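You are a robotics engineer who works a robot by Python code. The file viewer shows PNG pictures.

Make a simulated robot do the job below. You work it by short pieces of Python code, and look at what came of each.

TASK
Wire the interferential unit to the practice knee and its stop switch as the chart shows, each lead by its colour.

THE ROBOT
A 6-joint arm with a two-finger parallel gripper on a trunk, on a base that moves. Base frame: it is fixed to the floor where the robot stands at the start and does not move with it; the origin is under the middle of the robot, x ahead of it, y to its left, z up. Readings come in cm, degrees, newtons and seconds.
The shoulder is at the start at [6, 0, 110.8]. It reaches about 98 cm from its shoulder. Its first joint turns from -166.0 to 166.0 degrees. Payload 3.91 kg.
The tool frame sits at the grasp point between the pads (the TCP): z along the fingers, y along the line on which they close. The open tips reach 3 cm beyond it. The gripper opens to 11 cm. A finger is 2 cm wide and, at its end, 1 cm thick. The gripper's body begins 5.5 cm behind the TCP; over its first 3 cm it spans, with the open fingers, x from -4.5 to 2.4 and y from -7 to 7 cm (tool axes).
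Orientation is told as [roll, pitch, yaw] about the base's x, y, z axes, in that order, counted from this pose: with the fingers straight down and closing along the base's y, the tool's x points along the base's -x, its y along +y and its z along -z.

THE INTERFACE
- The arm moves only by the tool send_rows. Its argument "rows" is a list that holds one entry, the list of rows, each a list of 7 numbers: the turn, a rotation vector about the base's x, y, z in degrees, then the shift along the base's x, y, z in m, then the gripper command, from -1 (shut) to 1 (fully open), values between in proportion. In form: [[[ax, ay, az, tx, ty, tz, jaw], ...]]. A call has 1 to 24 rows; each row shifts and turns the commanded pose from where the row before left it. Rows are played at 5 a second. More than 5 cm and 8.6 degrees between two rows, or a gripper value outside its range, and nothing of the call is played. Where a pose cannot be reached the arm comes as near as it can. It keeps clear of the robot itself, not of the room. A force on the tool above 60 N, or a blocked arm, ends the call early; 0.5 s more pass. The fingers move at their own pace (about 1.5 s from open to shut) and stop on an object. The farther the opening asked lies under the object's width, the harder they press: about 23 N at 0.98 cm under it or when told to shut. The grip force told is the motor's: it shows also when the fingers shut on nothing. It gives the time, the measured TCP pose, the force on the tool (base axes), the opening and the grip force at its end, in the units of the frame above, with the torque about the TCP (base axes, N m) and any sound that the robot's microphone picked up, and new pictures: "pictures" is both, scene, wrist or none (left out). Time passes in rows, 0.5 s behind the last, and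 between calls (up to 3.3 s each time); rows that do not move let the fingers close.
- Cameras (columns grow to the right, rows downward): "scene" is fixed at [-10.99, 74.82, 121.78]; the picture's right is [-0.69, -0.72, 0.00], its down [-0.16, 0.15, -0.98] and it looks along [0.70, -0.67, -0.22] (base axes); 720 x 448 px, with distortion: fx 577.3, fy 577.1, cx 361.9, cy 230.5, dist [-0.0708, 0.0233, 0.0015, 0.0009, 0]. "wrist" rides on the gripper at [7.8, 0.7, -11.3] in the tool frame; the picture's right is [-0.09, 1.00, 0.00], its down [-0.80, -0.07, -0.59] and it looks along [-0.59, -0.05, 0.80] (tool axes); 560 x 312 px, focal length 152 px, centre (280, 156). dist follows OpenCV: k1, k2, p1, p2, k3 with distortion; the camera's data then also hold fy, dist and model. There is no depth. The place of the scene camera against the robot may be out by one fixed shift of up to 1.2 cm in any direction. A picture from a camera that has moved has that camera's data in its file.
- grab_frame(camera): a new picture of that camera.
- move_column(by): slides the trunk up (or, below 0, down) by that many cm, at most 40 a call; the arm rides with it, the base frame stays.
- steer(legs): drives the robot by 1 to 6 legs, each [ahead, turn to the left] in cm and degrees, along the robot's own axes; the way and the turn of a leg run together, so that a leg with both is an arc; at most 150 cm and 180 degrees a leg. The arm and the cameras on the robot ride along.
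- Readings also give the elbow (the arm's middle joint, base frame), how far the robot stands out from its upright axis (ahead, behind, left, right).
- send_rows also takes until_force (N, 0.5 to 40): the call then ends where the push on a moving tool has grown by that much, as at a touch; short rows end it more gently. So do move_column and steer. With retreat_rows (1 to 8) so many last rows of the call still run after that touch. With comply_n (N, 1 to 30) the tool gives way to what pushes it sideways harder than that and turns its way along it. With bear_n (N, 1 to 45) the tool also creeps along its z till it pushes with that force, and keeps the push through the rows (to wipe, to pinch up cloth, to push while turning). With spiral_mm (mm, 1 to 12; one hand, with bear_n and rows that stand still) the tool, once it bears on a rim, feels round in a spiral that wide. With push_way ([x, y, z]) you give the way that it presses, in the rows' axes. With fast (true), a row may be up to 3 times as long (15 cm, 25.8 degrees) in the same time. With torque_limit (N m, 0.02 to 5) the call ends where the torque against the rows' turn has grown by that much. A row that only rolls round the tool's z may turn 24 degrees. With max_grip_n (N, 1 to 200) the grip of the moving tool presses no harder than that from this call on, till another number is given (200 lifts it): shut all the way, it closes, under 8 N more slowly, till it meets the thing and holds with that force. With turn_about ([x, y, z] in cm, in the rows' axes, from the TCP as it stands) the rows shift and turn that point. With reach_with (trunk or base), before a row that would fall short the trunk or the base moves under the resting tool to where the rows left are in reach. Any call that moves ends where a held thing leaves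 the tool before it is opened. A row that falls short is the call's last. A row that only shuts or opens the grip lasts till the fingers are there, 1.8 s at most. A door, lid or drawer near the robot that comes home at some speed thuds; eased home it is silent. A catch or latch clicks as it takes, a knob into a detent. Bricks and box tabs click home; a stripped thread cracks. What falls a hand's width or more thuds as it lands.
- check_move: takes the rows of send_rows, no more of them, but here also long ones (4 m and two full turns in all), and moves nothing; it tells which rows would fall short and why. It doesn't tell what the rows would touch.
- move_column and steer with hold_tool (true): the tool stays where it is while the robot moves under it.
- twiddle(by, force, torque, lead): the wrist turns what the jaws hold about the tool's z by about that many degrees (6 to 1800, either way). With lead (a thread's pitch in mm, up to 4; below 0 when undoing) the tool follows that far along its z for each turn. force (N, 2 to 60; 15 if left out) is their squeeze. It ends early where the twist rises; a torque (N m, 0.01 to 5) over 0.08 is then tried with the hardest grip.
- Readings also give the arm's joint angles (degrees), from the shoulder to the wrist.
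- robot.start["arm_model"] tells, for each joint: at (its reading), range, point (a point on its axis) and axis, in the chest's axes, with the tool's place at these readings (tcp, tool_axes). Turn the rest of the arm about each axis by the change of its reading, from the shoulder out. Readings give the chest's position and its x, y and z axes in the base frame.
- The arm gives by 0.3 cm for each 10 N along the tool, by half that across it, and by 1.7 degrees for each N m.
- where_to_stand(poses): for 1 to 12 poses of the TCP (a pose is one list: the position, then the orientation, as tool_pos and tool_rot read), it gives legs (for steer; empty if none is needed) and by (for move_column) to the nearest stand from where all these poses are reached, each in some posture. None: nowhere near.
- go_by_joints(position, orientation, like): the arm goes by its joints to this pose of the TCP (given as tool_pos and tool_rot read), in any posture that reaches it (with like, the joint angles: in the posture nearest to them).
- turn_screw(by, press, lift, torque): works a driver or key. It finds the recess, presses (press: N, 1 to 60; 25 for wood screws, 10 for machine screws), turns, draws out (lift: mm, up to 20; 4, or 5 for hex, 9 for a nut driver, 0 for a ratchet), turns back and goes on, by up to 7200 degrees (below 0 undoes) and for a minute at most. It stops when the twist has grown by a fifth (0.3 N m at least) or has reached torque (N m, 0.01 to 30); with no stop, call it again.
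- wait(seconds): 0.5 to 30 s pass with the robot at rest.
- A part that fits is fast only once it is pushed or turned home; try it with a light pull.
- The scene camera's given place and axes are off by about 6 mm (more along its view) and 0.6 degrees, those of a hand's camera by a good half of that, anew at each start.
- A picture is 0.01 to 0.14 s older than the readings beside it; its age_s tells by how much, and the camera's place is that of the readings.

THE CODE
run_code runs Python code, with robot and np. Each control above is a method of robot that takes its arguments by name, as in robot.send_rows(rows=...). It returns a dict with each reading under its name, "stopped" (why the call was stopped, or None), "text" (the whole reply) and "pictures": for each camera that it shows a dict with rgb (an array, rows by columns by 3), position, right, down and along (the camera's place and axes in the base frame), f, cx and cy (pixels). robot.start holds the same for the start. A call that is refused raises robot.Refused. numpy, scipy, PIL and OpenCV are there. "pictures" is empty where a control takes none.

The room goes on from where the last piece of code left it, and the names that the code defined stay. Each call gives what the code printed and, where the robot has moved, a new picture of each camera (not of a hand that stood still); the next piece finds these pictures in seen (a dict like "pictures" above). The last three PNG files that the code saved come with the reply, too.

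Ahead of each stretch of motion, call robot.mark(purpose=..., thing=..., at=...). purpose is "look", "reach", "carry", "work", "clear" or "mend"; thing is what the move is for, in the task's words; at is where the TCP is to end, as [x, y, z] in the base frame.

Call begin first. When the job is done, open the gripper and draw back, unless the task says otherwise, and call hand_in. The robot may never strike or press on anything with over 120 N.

Request:
begin()

```text
The code runs in /workdir/runs/start0.
clock: 0.0
tool_pos: [20.03, -40.72, 121.01]
tool_rot: [-0.1, -0.1, 0.1]
contact_force: [0.3, 0.4, 0.1]
moment: [0.0, 0.01, 0.02]
opening: 11.0
grip_force: 0.0
joint angles: [70.9, 4.5, 0.0, 105.1, 0.0, 70.4, -70.9]
elbow: [8.49, -6.52, 150.55]
trunk travel left (down, up): [-53.3, 7.7]
robot x, y, heading: [0.54, 0.25, 0.0]
stands out: [26.0, 26.0, 26.3, 47.7]
chest position: [0.08, 0.12, 110.87]
chest axes: [[1.0, 0.0001, 0.0], [-0.0001, 1.0, 0.0], [0.0, 0.0, 1.0]]
at 0 s; pictures: scene, wrist
```

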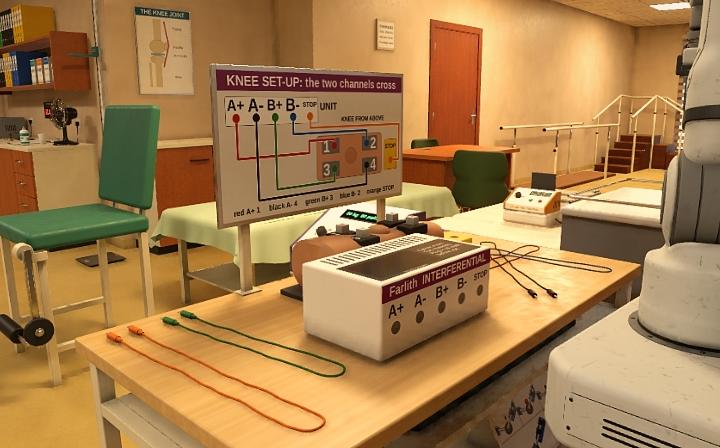

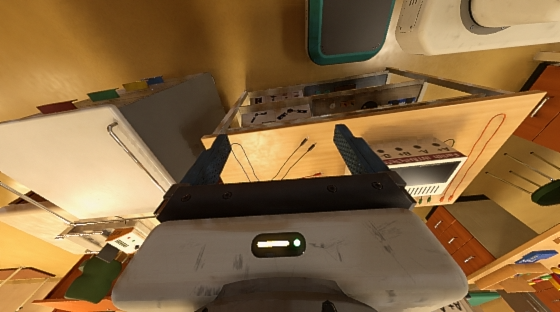

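```python
from PIL import Image
import cv2
print(robot.start.keys())
print(robot.start['arm_model'])
for k,p in robot.start['pictures'].items():
    print(k,{a:b for a,b in p.items() if a!='rgb'})
S0=robot.start['pictures']['scene']; W0=robot.start['pictures']['wrist']
def crop(p,box,s,name):
    im=Image.fromarray(p['rgb'] if isinstance(p,dict) else p).crop(box)
    im=im.resize((int(im.width*s),int(im.height*s)),Image.LANCZOS); im.save(name)
crop(S0,(200,55,420,235),5,'a.png')
crop(S0,(270,190,640,370),4,'b.png')
crop(W0,(190,60,560,250),4,'c.png')
```

```text
dict_keys(['stopped', 'text', 'clock', 'tool_pos', 'tool_rot', 'contact_force', 'moment', 'opening', 'grip_force', 'joint angles', 'elbow', 'trunk travel left (down, up)', 'robot x, y, heading', 'stands out', 'chest position', 'chest axes', 'pictures', 'arm_model'])
{'at': [70.93, 4.51, 0.0, 105.09, -0.01, 70.39, -70.93], 'range': [[-164.0, 164.0], [-84.0, 118.0], [0.0, 0.0], [2.0, 147.0], [-164.0, 164.0], [-115.0, 115.0], [-172.0, 172.0]], 'point': [[6.0, 0.0, -15.98], [6.0, 0.0, 0.02], [6.31, -0.89, 11.98], [8.26, -6.53, 39.59], [12.32, -18.27, 39.18], [20.06, -40.67, 30.74], [20.06, -40.67, 23.74]], 'axis': [[0.0, 0.0, -1.0], [0.9451, 0.3267, 0.0], [0.0, 0.0, 0.0], [0.9451, 0.3267, 0.0], [0.3077, -0.8904, -0.3355], [0.9451, 0.3267, -0.0002], [-0.0002, -0.0001, -1.0]], 'slides': [False, False, False, False, False, False, False], 'tcp': [20.06, -40.68, 10.24], 'tool_axes': [[-1.0, 0.0, 0.0002], [0.0, 1.0, -0.0001], [-0.0002, -0.0001, -1.0]]}
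scene {'position': array([-10.99,  74.82, 121.78]), 'right': array([-0.6913, -0.7226,  0.    ]), 'down': array([-0.1587,  0.1519, -0.9756]), 'along': array([ 0.7049, -0.6744, -0.2197]), 'f': 577.3, 'cx': 361.9, 'cy': 230.5, 'fy': 577.1, 'dist': array([-0.0708,  0.0233,  0.0015,  0.0009,  0.    ]), 'model': 'radial', 'age_s': 0.111}
wrist {'position': array([ 12.09, -40.07, 132.23]), 'right': array([ 8.88e-02,  9.96e-01, -8.00e-04]), 'down': array([ 0.8004, -0.0709,  0.5954]), 'along': array([ 0.593 , -0.0535, -0.8035]), 'f': 152.3, 'cx': 280.0, 'cy': 156.0, 'age_s': 0.03}
at 0 s; pictures: a.png, b.png, c.png
```

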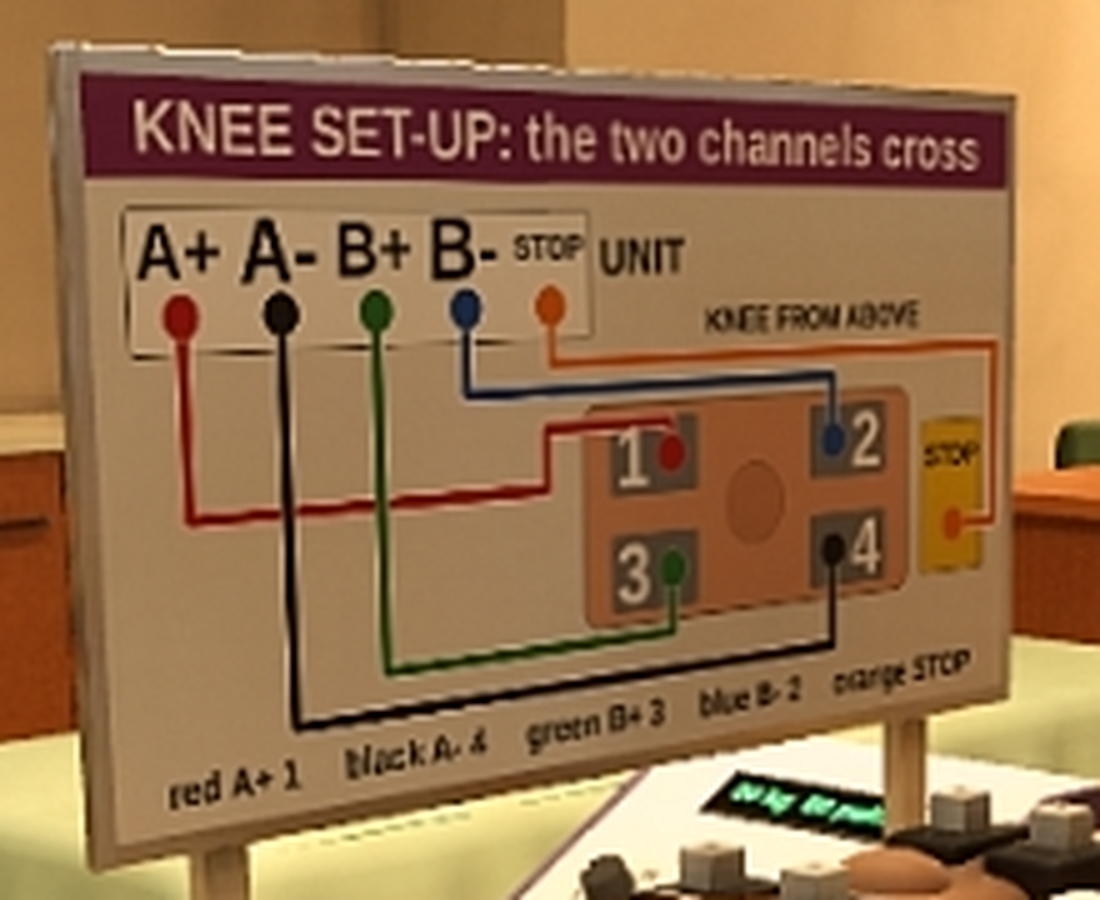

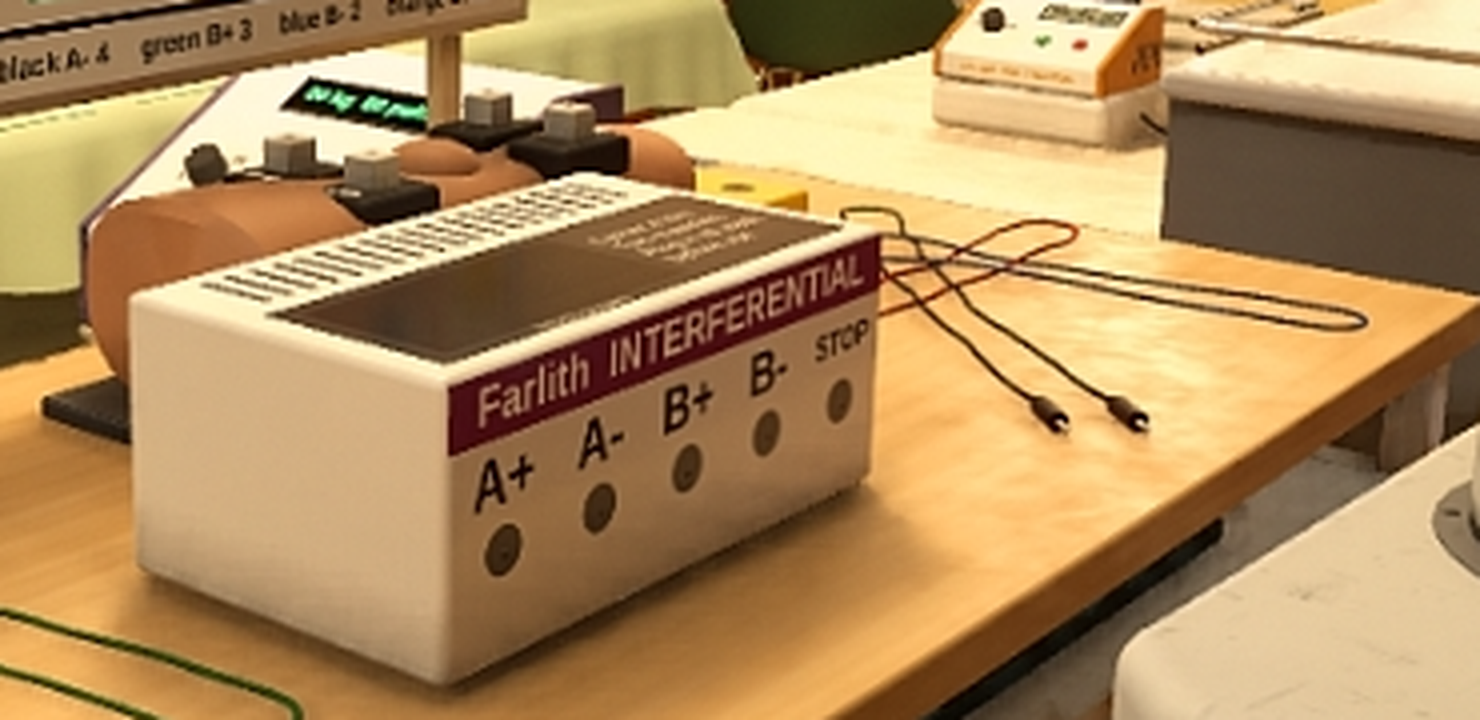

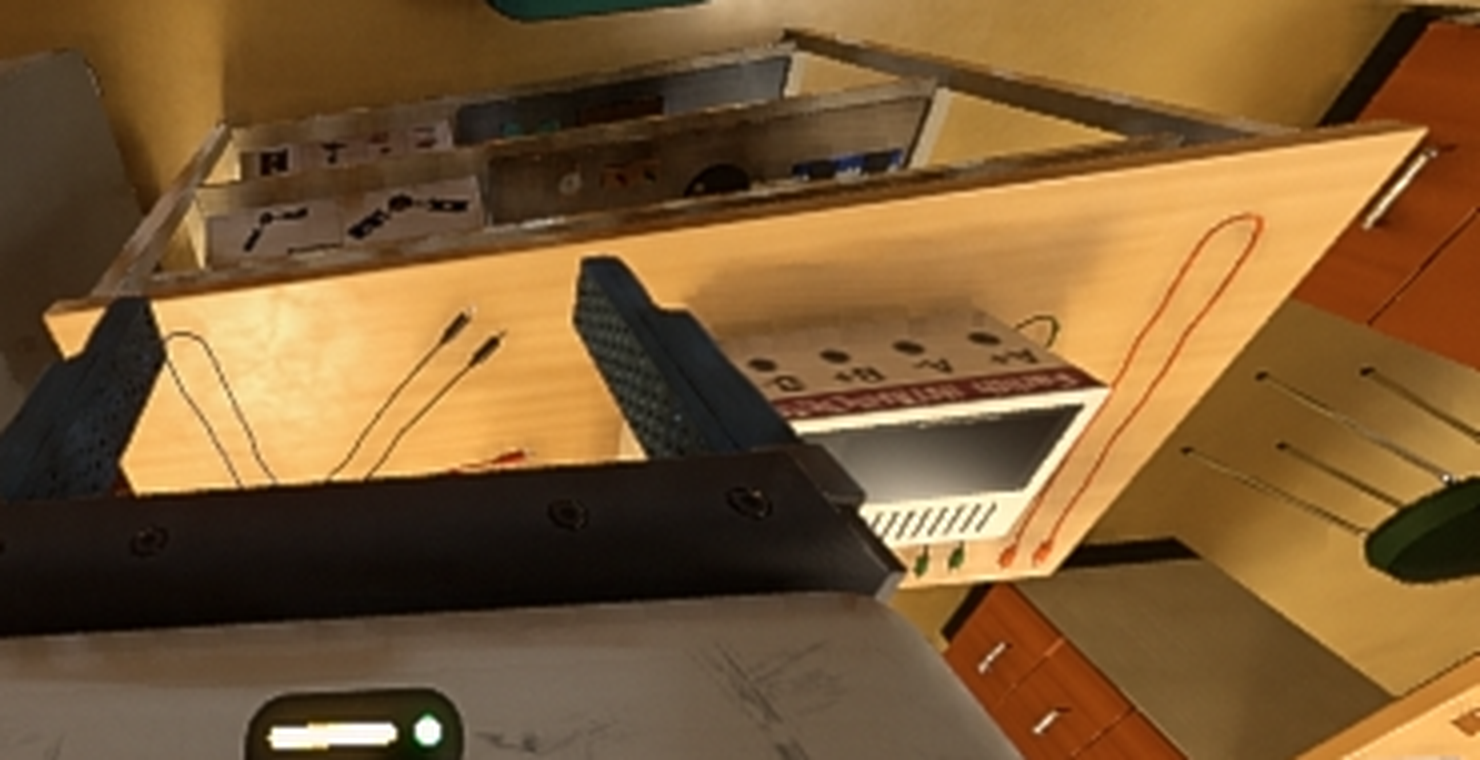

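```python
from scipy.spatial.transform import Rotation as Rot
np.set_printoptions(precision=2,suppress=True,linewidth=160)
def camR(p):
    M=np.array([p['right'],p['down'],p['along']],float).T
    u,s,vt=np.linalg.svd(M); return u@vt
def ray(p,u,v):
    K=np.array([[p['f'],0,p['cx']],[0,p.get('fy',p['f']),p['cy']],[0,0,1]])
    d=np.array(p.get('dist',np.zeros(5)),float)
    xy=cv2.undistortPoints(np.array([[[u,v]]],float),K,d)[0,0]
    r=camR(p)@np.array([xy[0],xy[1],1]); return np.array(p['position'],float),r/np.linalg.norm(r)
def proj(p,X):
    X=np.atleast_2d(np.array(X,float))
    K=np.array([[p['f'],0,p['cx']],[0,p.get('fy',p['f']),p['cy']],[0,0,1]])
    d=np.array(p.get('dist',np.zeros(5)),float)
    Xc=(X-np.array(p['position']))@camR(p)
    return cv2.projectPoints(Xc,np.zeros(3),np.zeros(3),K,d)[0][:,0].squeeze()
def onz(p,u,v,z):
    o,r=ray(p,u,v); return o+r*(z-o[2])/r[2]
def tri(*obs):
    A=np.zeros((3,3));b=np.zeros(3);L=[]
    for p,u,v in obs:
        o,r=ray(p,u,v);M=np.eye(3)-np.outer(r,r);A+=M;b+=M@o;L.append((o,M))
    X=np.linalg.solve(A,b); return X,np.array([np.linalg.norm(M@(X-o)) for o,M in L])
def sb(x,y): return (S0,270+x/4-.5,190+y/4-.5)
def wc(x,y): return (W0,190+x/4-.5,60+y/4-.5)
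for n,a,b in [('A+',sb(503,549),wc(983,339)),('A-',sb(599,507),wc(908,347)),('B+',sb(687,468),wc(835,356)),('B-',sb(766,432),wc(762,365)),
  ('blk1',sb(1048,412),wc(486,349)),('blk2',sb(1127,411),wc(457,325)),('or1',(S0,114,337),wc(1043,550)),('or2',(S0,135,329),wc(1008,553)),('gr1',(S0,170,320),wc(958,556)),('gr2',(S0,187,314),wc(921,562)),('corner',(S0,641,263),wc(48,316)),('c2',(S0,75,339),wc(1053,573))]:
    print(n,*tri(a,b))
crop(S0,(60,290,360,448),5,'a.png')
crop(S0,(400,220,640,310),6,'b.png')
crop(S0,(280,195,480,285),7,'c.png')
```

```text
A+ [46.15 12.36 86.77] [0.69 0.69]
A- [46.51  6.17 86.74] [0.72 0.72]
B+ [46.89 -0.04 86.77] [0.7 0.7]
B- [47.35 -6.31 86.75] [0.71 0.71]
blk1 [ 46.72 -30.61  82.04] [0.87 0.87]
blk2 [ 43.67 -33.49  82.16] [0.9 0.9]
or1 [84.17 42.37 81.89] [0.67 0.67]
or2 [84.62 38.36 81.94] [0.85 0.85]
gr1 [84.38 31.87 82.06] [0.76 0.76]
gr2 [85.53 27.87 81.87] [0.76 0.76]
corner [ 39.5  -72.37  81.82] [0.99 0.99]
c2 [89.95 47.2  81.27] [0.48 0.48]
at 0 s; pictures: a.png, b.png, c.png
```

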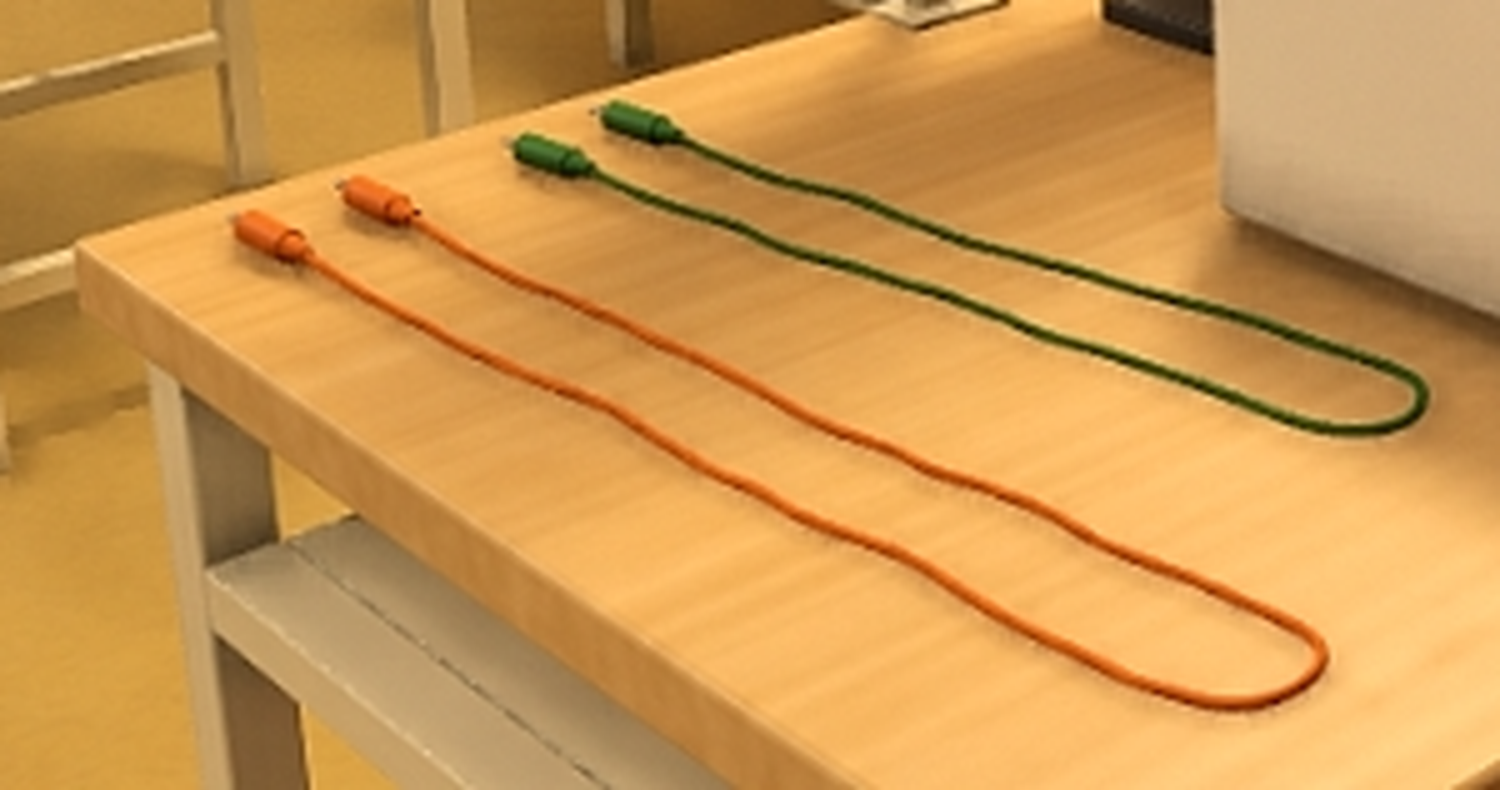

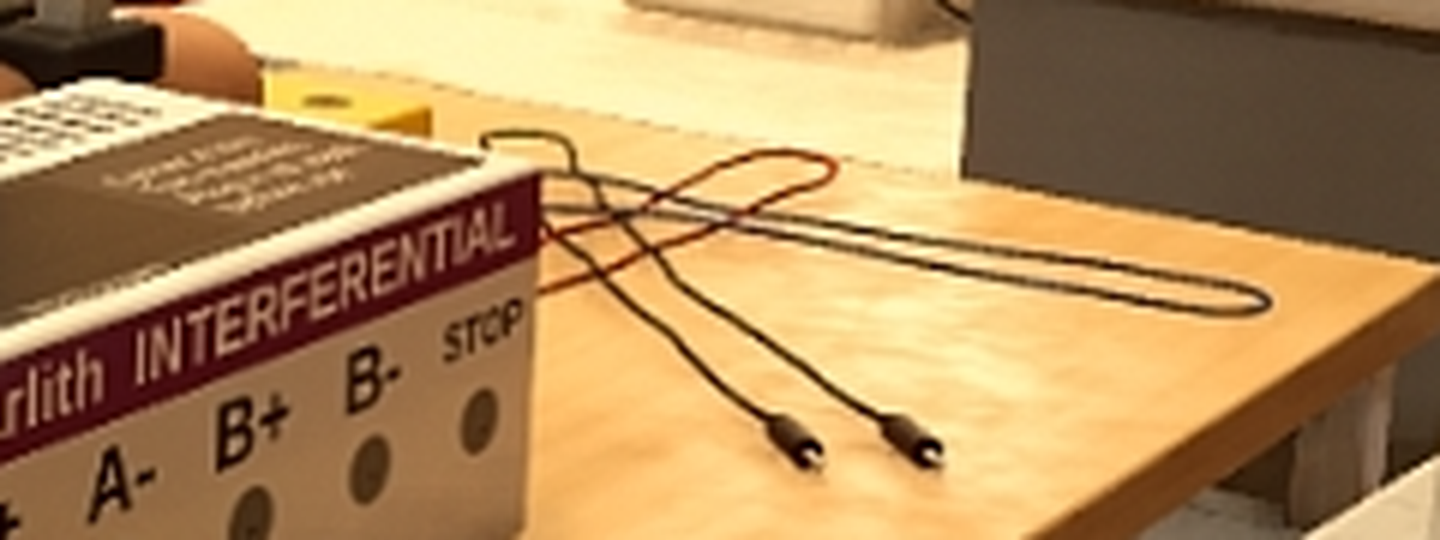

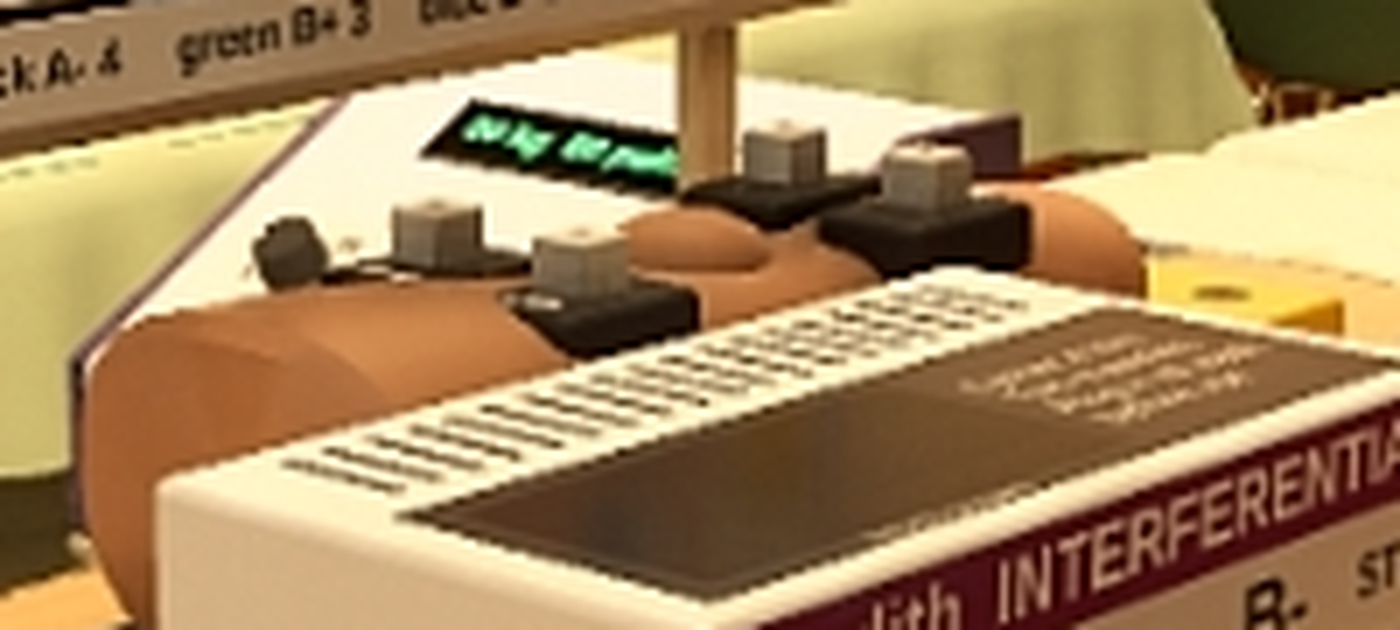

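```python
def ortho(p,z,xr,yr,s,name=None,grid=5):
    xs=np.arange(xr[1],xr[0],-1/s); ys=np.arange(yr[1],yr[0],-1/s)
    X,Y=np.meshgrid(xs,ys,indexing='ij')
    P=np.stack([X,Y,np.full_like(X,z)],-1).reshape(-1,3)
    Xc=(P-np.array(p['position']))@camR(p)
    x=Xc[:,0]/Xc[:,2];y=Xc[:,1]/Xc[:,2]
    if 'dist' in p:
        k1,k2,p1,p2,k3=p['dist'];r2=x*x+y*y;f=1+k1*r2+k2*r2*r2
        x,y=x*f+2*p1*x*y+p2*(r2+2*x*x),y*f+p1*(r2+2*y*y)+2*p2*x*y
    u=p['f']*x+p['cx'];v=p.get('fy',p['f'])*y+p['cy'];u[Xc[:,2]<=0]=-100
    im=cv2.remap(p['rgb'],u.reshape(X.shape).astype('f4'),v.reshape(X.shape).astype('f4'),cv2.INTER_CUBIC)
    if grid:
        ov=im.copy()
        for gx in np.arange(np.ceil(xr[0]/grid)*grid,xr[1],grid):
            r=int(round((xr[1]-gx)*s));cv2.line(ov,(0,r),(im.shape[1],r),(0,255,255),1)
        for gy in np.arange(np.ceil(yr[0]/grid)*grid,yr[1],grid):
            c=int(round((yr[1]-gy)*s));cv2.line(ov,(c,0),(c,im.shape[0]),(0,255,255),1)
        im=cv2.addWeighted(ov,.3,im,.7,0)
        for gx in np.arange(np.ceil(xr[0]/grid)*grid,xr[1],grid):
            cv2.putText(im,'%g'%gx,(2,int((xr[1]-gx)*s)-2),0,.4,(0,0,255),1)
        for gy in np.arange(np.ceil(yr[0]/grid)*grid,yr[1],grid):
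            cv2.putText(im,'%g'%gy,(int((yr[1]-gy)*s)+2,12),0,.4,(0,0,255),1)
    if name: Image.fromarray(im).save(name)
    return im
ortho(S0,80.6,(25,105),(-80,55),9,'a.png',10)
for n,uv in [('chart foot',(245,293)),('unit fl',(380,361)),('unit bl',(304,333)),('unit fr',(487,310)),('knee base',(280,294))]:
    print(n,onz(S0,*uv,80.6))
def onx(p,u,v,x):
    o,r=ray(p,u,v); return o+r*(x-o[0])/r[0]
for n,uv in [('k1',(342,224)),('k3',(362.5,228)),('k2',(391.5,212.5)),('k4',(412,215.5)),('stop',(454,236.5))]:
    print(n,[onz(S0,*uv,z) for z in ((92,93,94) if n!='stop' else (83,84,86))])
print(onx(S0,210,64,88),onx(S0,403,74,91),onx(S0,218,229,88))
AM=robot.start['arm_model']
def fk(q,chest=np.array([0,0,110.8])):
    T=np.eye(4);pts=[]
    for i in range(7):
        a=np.array(AM['axis'][i]);p=np.array(AM['point'][i])
        pts.append(T[:3,:3]@p+T[:3,3]+chest)
        if np.linalg.norm(a)<.5: continue
        R=Rot.from_rotvec(a/np.linalg.norm(a)*np.radians(q[i]-AM['at'][i])).as_matrix()
        M=np.eye(4);M[:3,:3]=R;M[:3,3]=p-R@p;T=T@M
    return T[:3,:3]@np.array(AM['tcp'])+T[:3,3]+chest,T[:3,:3]@np.array(AM['tool_axes']).T,np.array(pts)
print(fk(robot.start['joint angles']))
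crop(W0,(140,100,420,230),5,'b.png')
```

```text
chart foot [93.74 10.2  80.6 ]
unit fl [49.47 12.92 80.6 ]
unit bl [67.13 14.66 80.6 ]
unit fr [ 50.89 -19.34  80.6 ]
knee base [87.89  4.99 80.6 ]
k1 [array([ 93.26, -18.1 ,  92.  ]), array([ 89.76, -14.98,  93.  ]), array([ 86.25, -11.86,  94.  ])]
k3 [array([ 86.44, -18.59,  92.  ]), array([ 83.16, -15.45,  93.  ]), array([ 79.89, -12.31,  94.  ])]
k2 [array([ 95.14, -37.88,  92.  ]), array([ 91.57, -34.1 ,  93.  ]), array([ 88.01, -30.31,  94.  ])]
k4 [array([ 88.48, -38.76,  92.  ]), array([ 85.14, -34.95,  93.  ]), array([ 81.8 , -31.13,  94.  ])]
stop [array([ 89.05, -58.2 ,  83.  ]), array([ 86.47, -54.77,  84.  ]), array([ 81.31, -47.91,  86.  ])]
[ 88.    19.13 128.7 ] [ 91.   -37.21 128.59] [88.   19.18 97.32]
(array([ 20.08, -40.66, 121.04]), array([[-1.,  0., -0.],
       [ 0.,  1.,  0.],
       [ 0.,  0., -1.]]), array([[  6.  ,   0.  ,  94.82],
       [  6.  ,   0.  , 110.82],
       [  6.31,  -0.89, 122.78],
       [  8.26,  -6.52, 150.39],
       [ 12.33, -18.26, 149.98],
       [ 20.08, -40.66, 141.54],
       [ 20.08, -40.65, 134.54]]))
at 0 s; pictures: a.png, b.png
```

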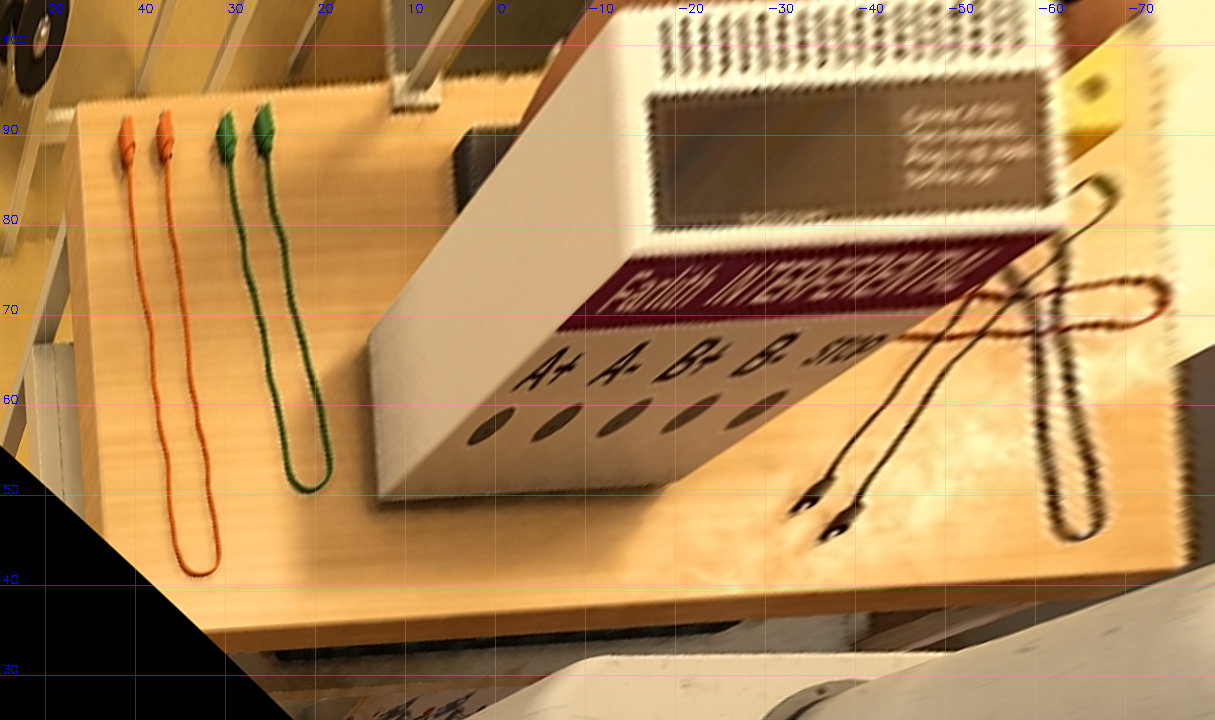

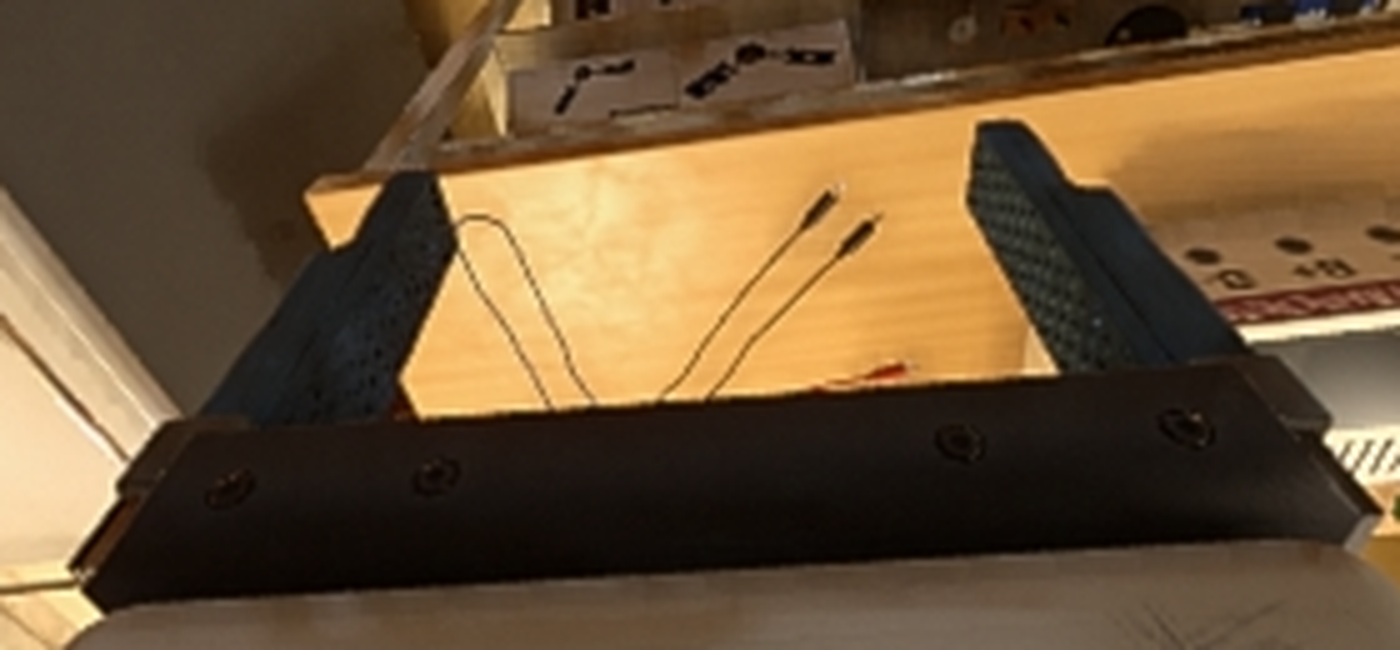

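```python
from scipy.interpolate import CubicSpline, PchipInterpolator
from scipy.spatial.transform import RotationSpline, Slerp
RD=np.diag([-1.,1,-1])
def Rx(a): return Rot.from_euler('x',a,degrees=True).as_matrix()
def Ry(a): return Rot.from_euler('y',a,degrees=True).as_matrix()
def Rz(a): return Rot.from_euler('z',a,degrees=True).as_matrix()
def rpy2R(r): return Rot.from_euler('xyz',r,degrees=True).as_matrix()@RD
def R2rpy(R): return Rot.from_matrix(R@RD).as_euler('xyz',degrees=True)
def ori(yaw,tilt,roll=0): return Rz(yaw)@Rx(roll)@Ry(-tilt)@RD   # tilt>0: fingers lean away from camera side
ST={'r':robot.start,'jaw':1.0}; LOG=[]
def pose():
    r=ST['r']; return np.array(r['tool_pos'],float),rpy2R(r['tool_rot'])
def rec(r,show=True):
    ST['r']=r;LOG.append(r)
    if show:
        print('#%d'%(len(LOG)-1),'pos',r['tool_pos'],'rot',r['tool_rot'],'F',r['contact_force'],'M',r['moment'],'open',r['opening'],r['grip_force'],'q',r['joint angles'],'stop',r['stopped'])
        known=('clock','tool_pos','tool_rot','contact_force','moment','opening','grip_force','joint angles','elbow','trunk travel','robot x','stands out','chest')
        ex=[l for l in r['text'].split('\n') if not l.startswith(known)]
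        if ex: print('   ',' | '.join(ex)[:600])
    return r
_p,_R,_pts=fk([0,0,0,0,0,0,0],np.zeros(3))
_U=_pts[3]-_pts[1];_F=_pts[5]-_pts[3]
L1=np.hypot(_U[0],_U[2]);L2=np.hypot(_F[0],_F[2]);A1=np.degrees(np.arctan2(_U[0],_U[2]));A2=np.degrees(np.arctan2(_F[0],_F[2]))
R00=np.round(_R)
def ik(p,R,chest=None,flip=False):
    c=np.array(ST['r']['chest position'] if chest is None else chest,float); C=np.array(ST['r']['chest axes']).T
    p=C.T@(np.array(p)-c);R=C.T@R
    w=p-20.5*R[:,2]-np.array([6,0,0]);az=np.degrees(np.arctan2(w[1],w[0]));r=np.hypot(w[0],w[1]);d=np.hypot(r,w[2])
    ce=(d*d-L1*L1-L2*L2)/(2*L1*L2)
    if abs(ce)>1: return np.full(7,np.nan)
    e=np.arccos(ce);a=np.degrees(np.arctan2(r,w[2])-np.arctan2(L2*np.sin(e),L1+L2*np.cos(e)))
    q2=a-A1;q3=np.degrees(e)+A1-A2
    M=(Rz(az)@Ry(q2+q3)).T@R@R00.T
    a4,a5,a6=Rot.from_matrix(M).as_euler('ZYZ',degrees=True)
    if flip: a4,a5,a6=(a4+360)%360-180,-a5,(a6+360)%360-180
    return np.array([-az,q2,0,q3,a4,a5,a6])
print(ik(*pose()))
def jw(cm): return float(np.clip(cm/5.5-1,-1,1))
def plan(way,v=3.6,w=7.0,start=None,blend=0.45,ramp=3):
    """way: list of (pos,R). polyline with rounded corners, eased speed"""
    p0,R0=start or pose()
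    P=[p0]+[np.array(a,float) for a,b in way];Rs=[R0]+[b for a,b in way]
    rr=Rot.from_matrix(np.array(Rs))
    d=[max(np.linalg.norm(P[i+1]-P[i])/v,np.degrees((rr[i+1]*rr[i].inv()).magnitude())/w,1e-3) for i in range(len(way))]
    t=np.r_[0,np.cumsum(d)];sl=Slerp(t,rr);P=np.array(P)
    def lin(s): return np.array([np.interp(s,t,P[:,k]) for k in range(3)]),sl(float(np.clip(s,0,t[-1])))
    def mix(a,b,u): return a[0]+(b[0]-a[0])*u,Rot.from_rotvec((b[1]*a[1].inv()).as_rotvec()*u)*a[1]
    def at(s):
        for i in range(1,len(way)):
            h=blend*min(d[i-1],d[i])
            if abs(s-t[i])<h:
                u=(s-t[i]+h)/(2*h);return mix(mix(lin(t[i]-h),lin(t[i]),u),mix(lin(t[i]),lin(t[i]+h),u),u)
        return lin(s)
    n=1
    while True:
        sp=np.array([min(1,(i+.7)/ramp,(n-i-.3)/ramp) for i in range(n)])
        if sp.sum()>=t[-1]: break
        n+=1
    ss=np.cumsum(sp)/sp.sum()*t[-1]
    return [(p0,R0)]+[(a,b.as_matrix()) for a,b in map(at,ss)]
def torows(path,jaw=None):
    j0=ST['jaw'];j1=j0 if jaw is None else jaw;n=len(path)-1;rows=[]
    for i in range(n):
        rv=Rot.from_matrix(path[i+1][1]@path[i][1].T).as_rotvec(degrees=True)
        rows.append([*map(float,rv),*map(float,(path[i+1][0]-path[i][0])/100),float(j0+(j1-j0)*min(1,(i+1)/max(1,.7*n)))])
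    return rows
def showq(path,k=3):
    for i,(p,R) in enumerate(path):
        if i%k==0 or i==len(path)-1: print(i,p,ik(p,R).round(0))
def go(way,jaw=None,pics='both',v=3.6,w=7.0,blend=.45,ramp=3,**kw):
    path=plan(way,v,w,blend=blend,ramp=ramp);rows=torows(path,jaw)
    nc=int(np.ceil(len(rows)/24));k=int(np.ceil(len(rows)/nc))
    for i in range(nc):
        rs=rows[i*k:(i+1)*k]
        r=rec(robot.send_rows(rows=[rs],pictures=pics if i==nc-1 else 'none',**kw));ST['jaw']=rs[-1][6]
        if r['stopped']: break
    return r
robot.mark(purpose='reach',thing='black lead',at=[47,-31,84])
r=go([((54,-45,109),ori(50,20))])
crop(r['pictures']['wrist'],(0,0,560,220),3,'a.png')
```

```text
[ 71.18   4.65   0.   105.05   0.07  70.17 -71.29]
#0 pos [54.03, -44.97, 108.96] rot [0.2, -19.9, 49.8] F [0.6, 0.4, -0.6] M [0.04, 0.05, 0.05] open 11.0 0.1 q [49.1, 43.8, 0.0, 65.7, 20.4, 74.9, -105.0] stop None
    joints allow a turn about the tool's z of: [270.0, -60.0]
at 3 s; pictures: scene, wrist, a.png
```

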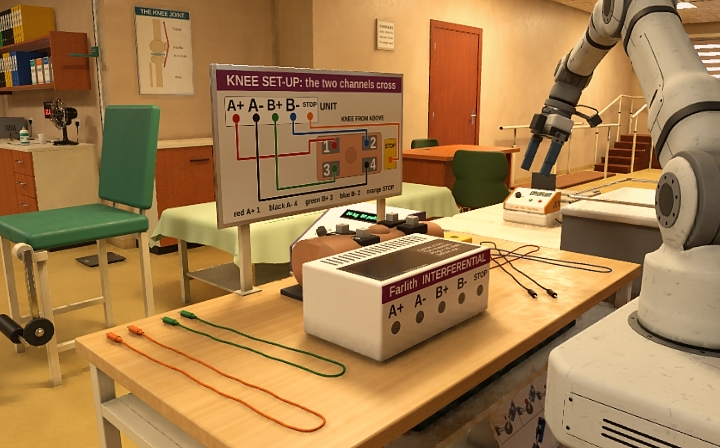

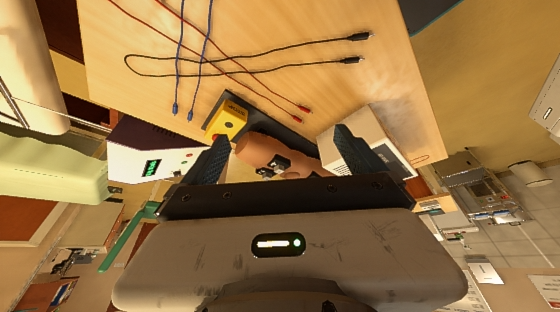

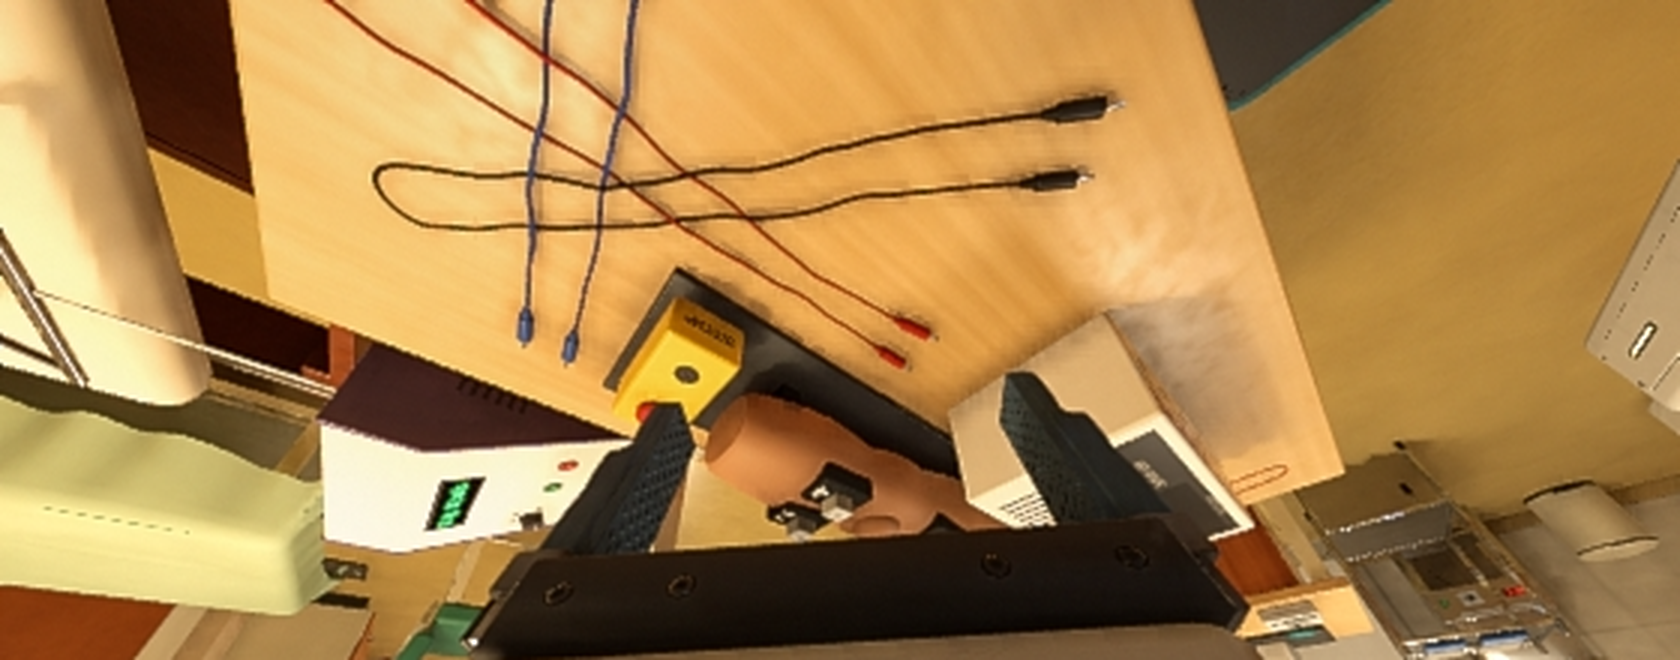

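```python
def avg(cam,n=4):
    ps=[]
    for i in range(n):
        g=robot.grab_frame(camera=cam);ps.append(g['pictures'][cam])
    p=dict(ps[-1]);p['rgb']=np.mean([q['rgb'] for q in ps],0).round().astype('u1');return p
W1=avg('wrist',3);S1=seen['scene']
print({a:b for a,b in W1.items() if a!='rgb'})
crop(W1,(150,0,270,130),9,'a.png')
crop(W1,(200,20,390,190),7,'b.png')
crop(S1,(490,50,650,190),7,'c.png')
```

```text
{'position': array([ 46.32, -53.17, 116.8 ]), 'right': array([-0.71,  0.71,  0.03]), 'down': array([0.41, 0.37, 0.83]), 'along': array([ 0.57,  0.6 , -0.55]), 'f': 152.3, 'cx': 280.0, 'cy': 156.0, 'age_s': 0.034}
at 3 s; pictures: a.png, b.png, c.png
```

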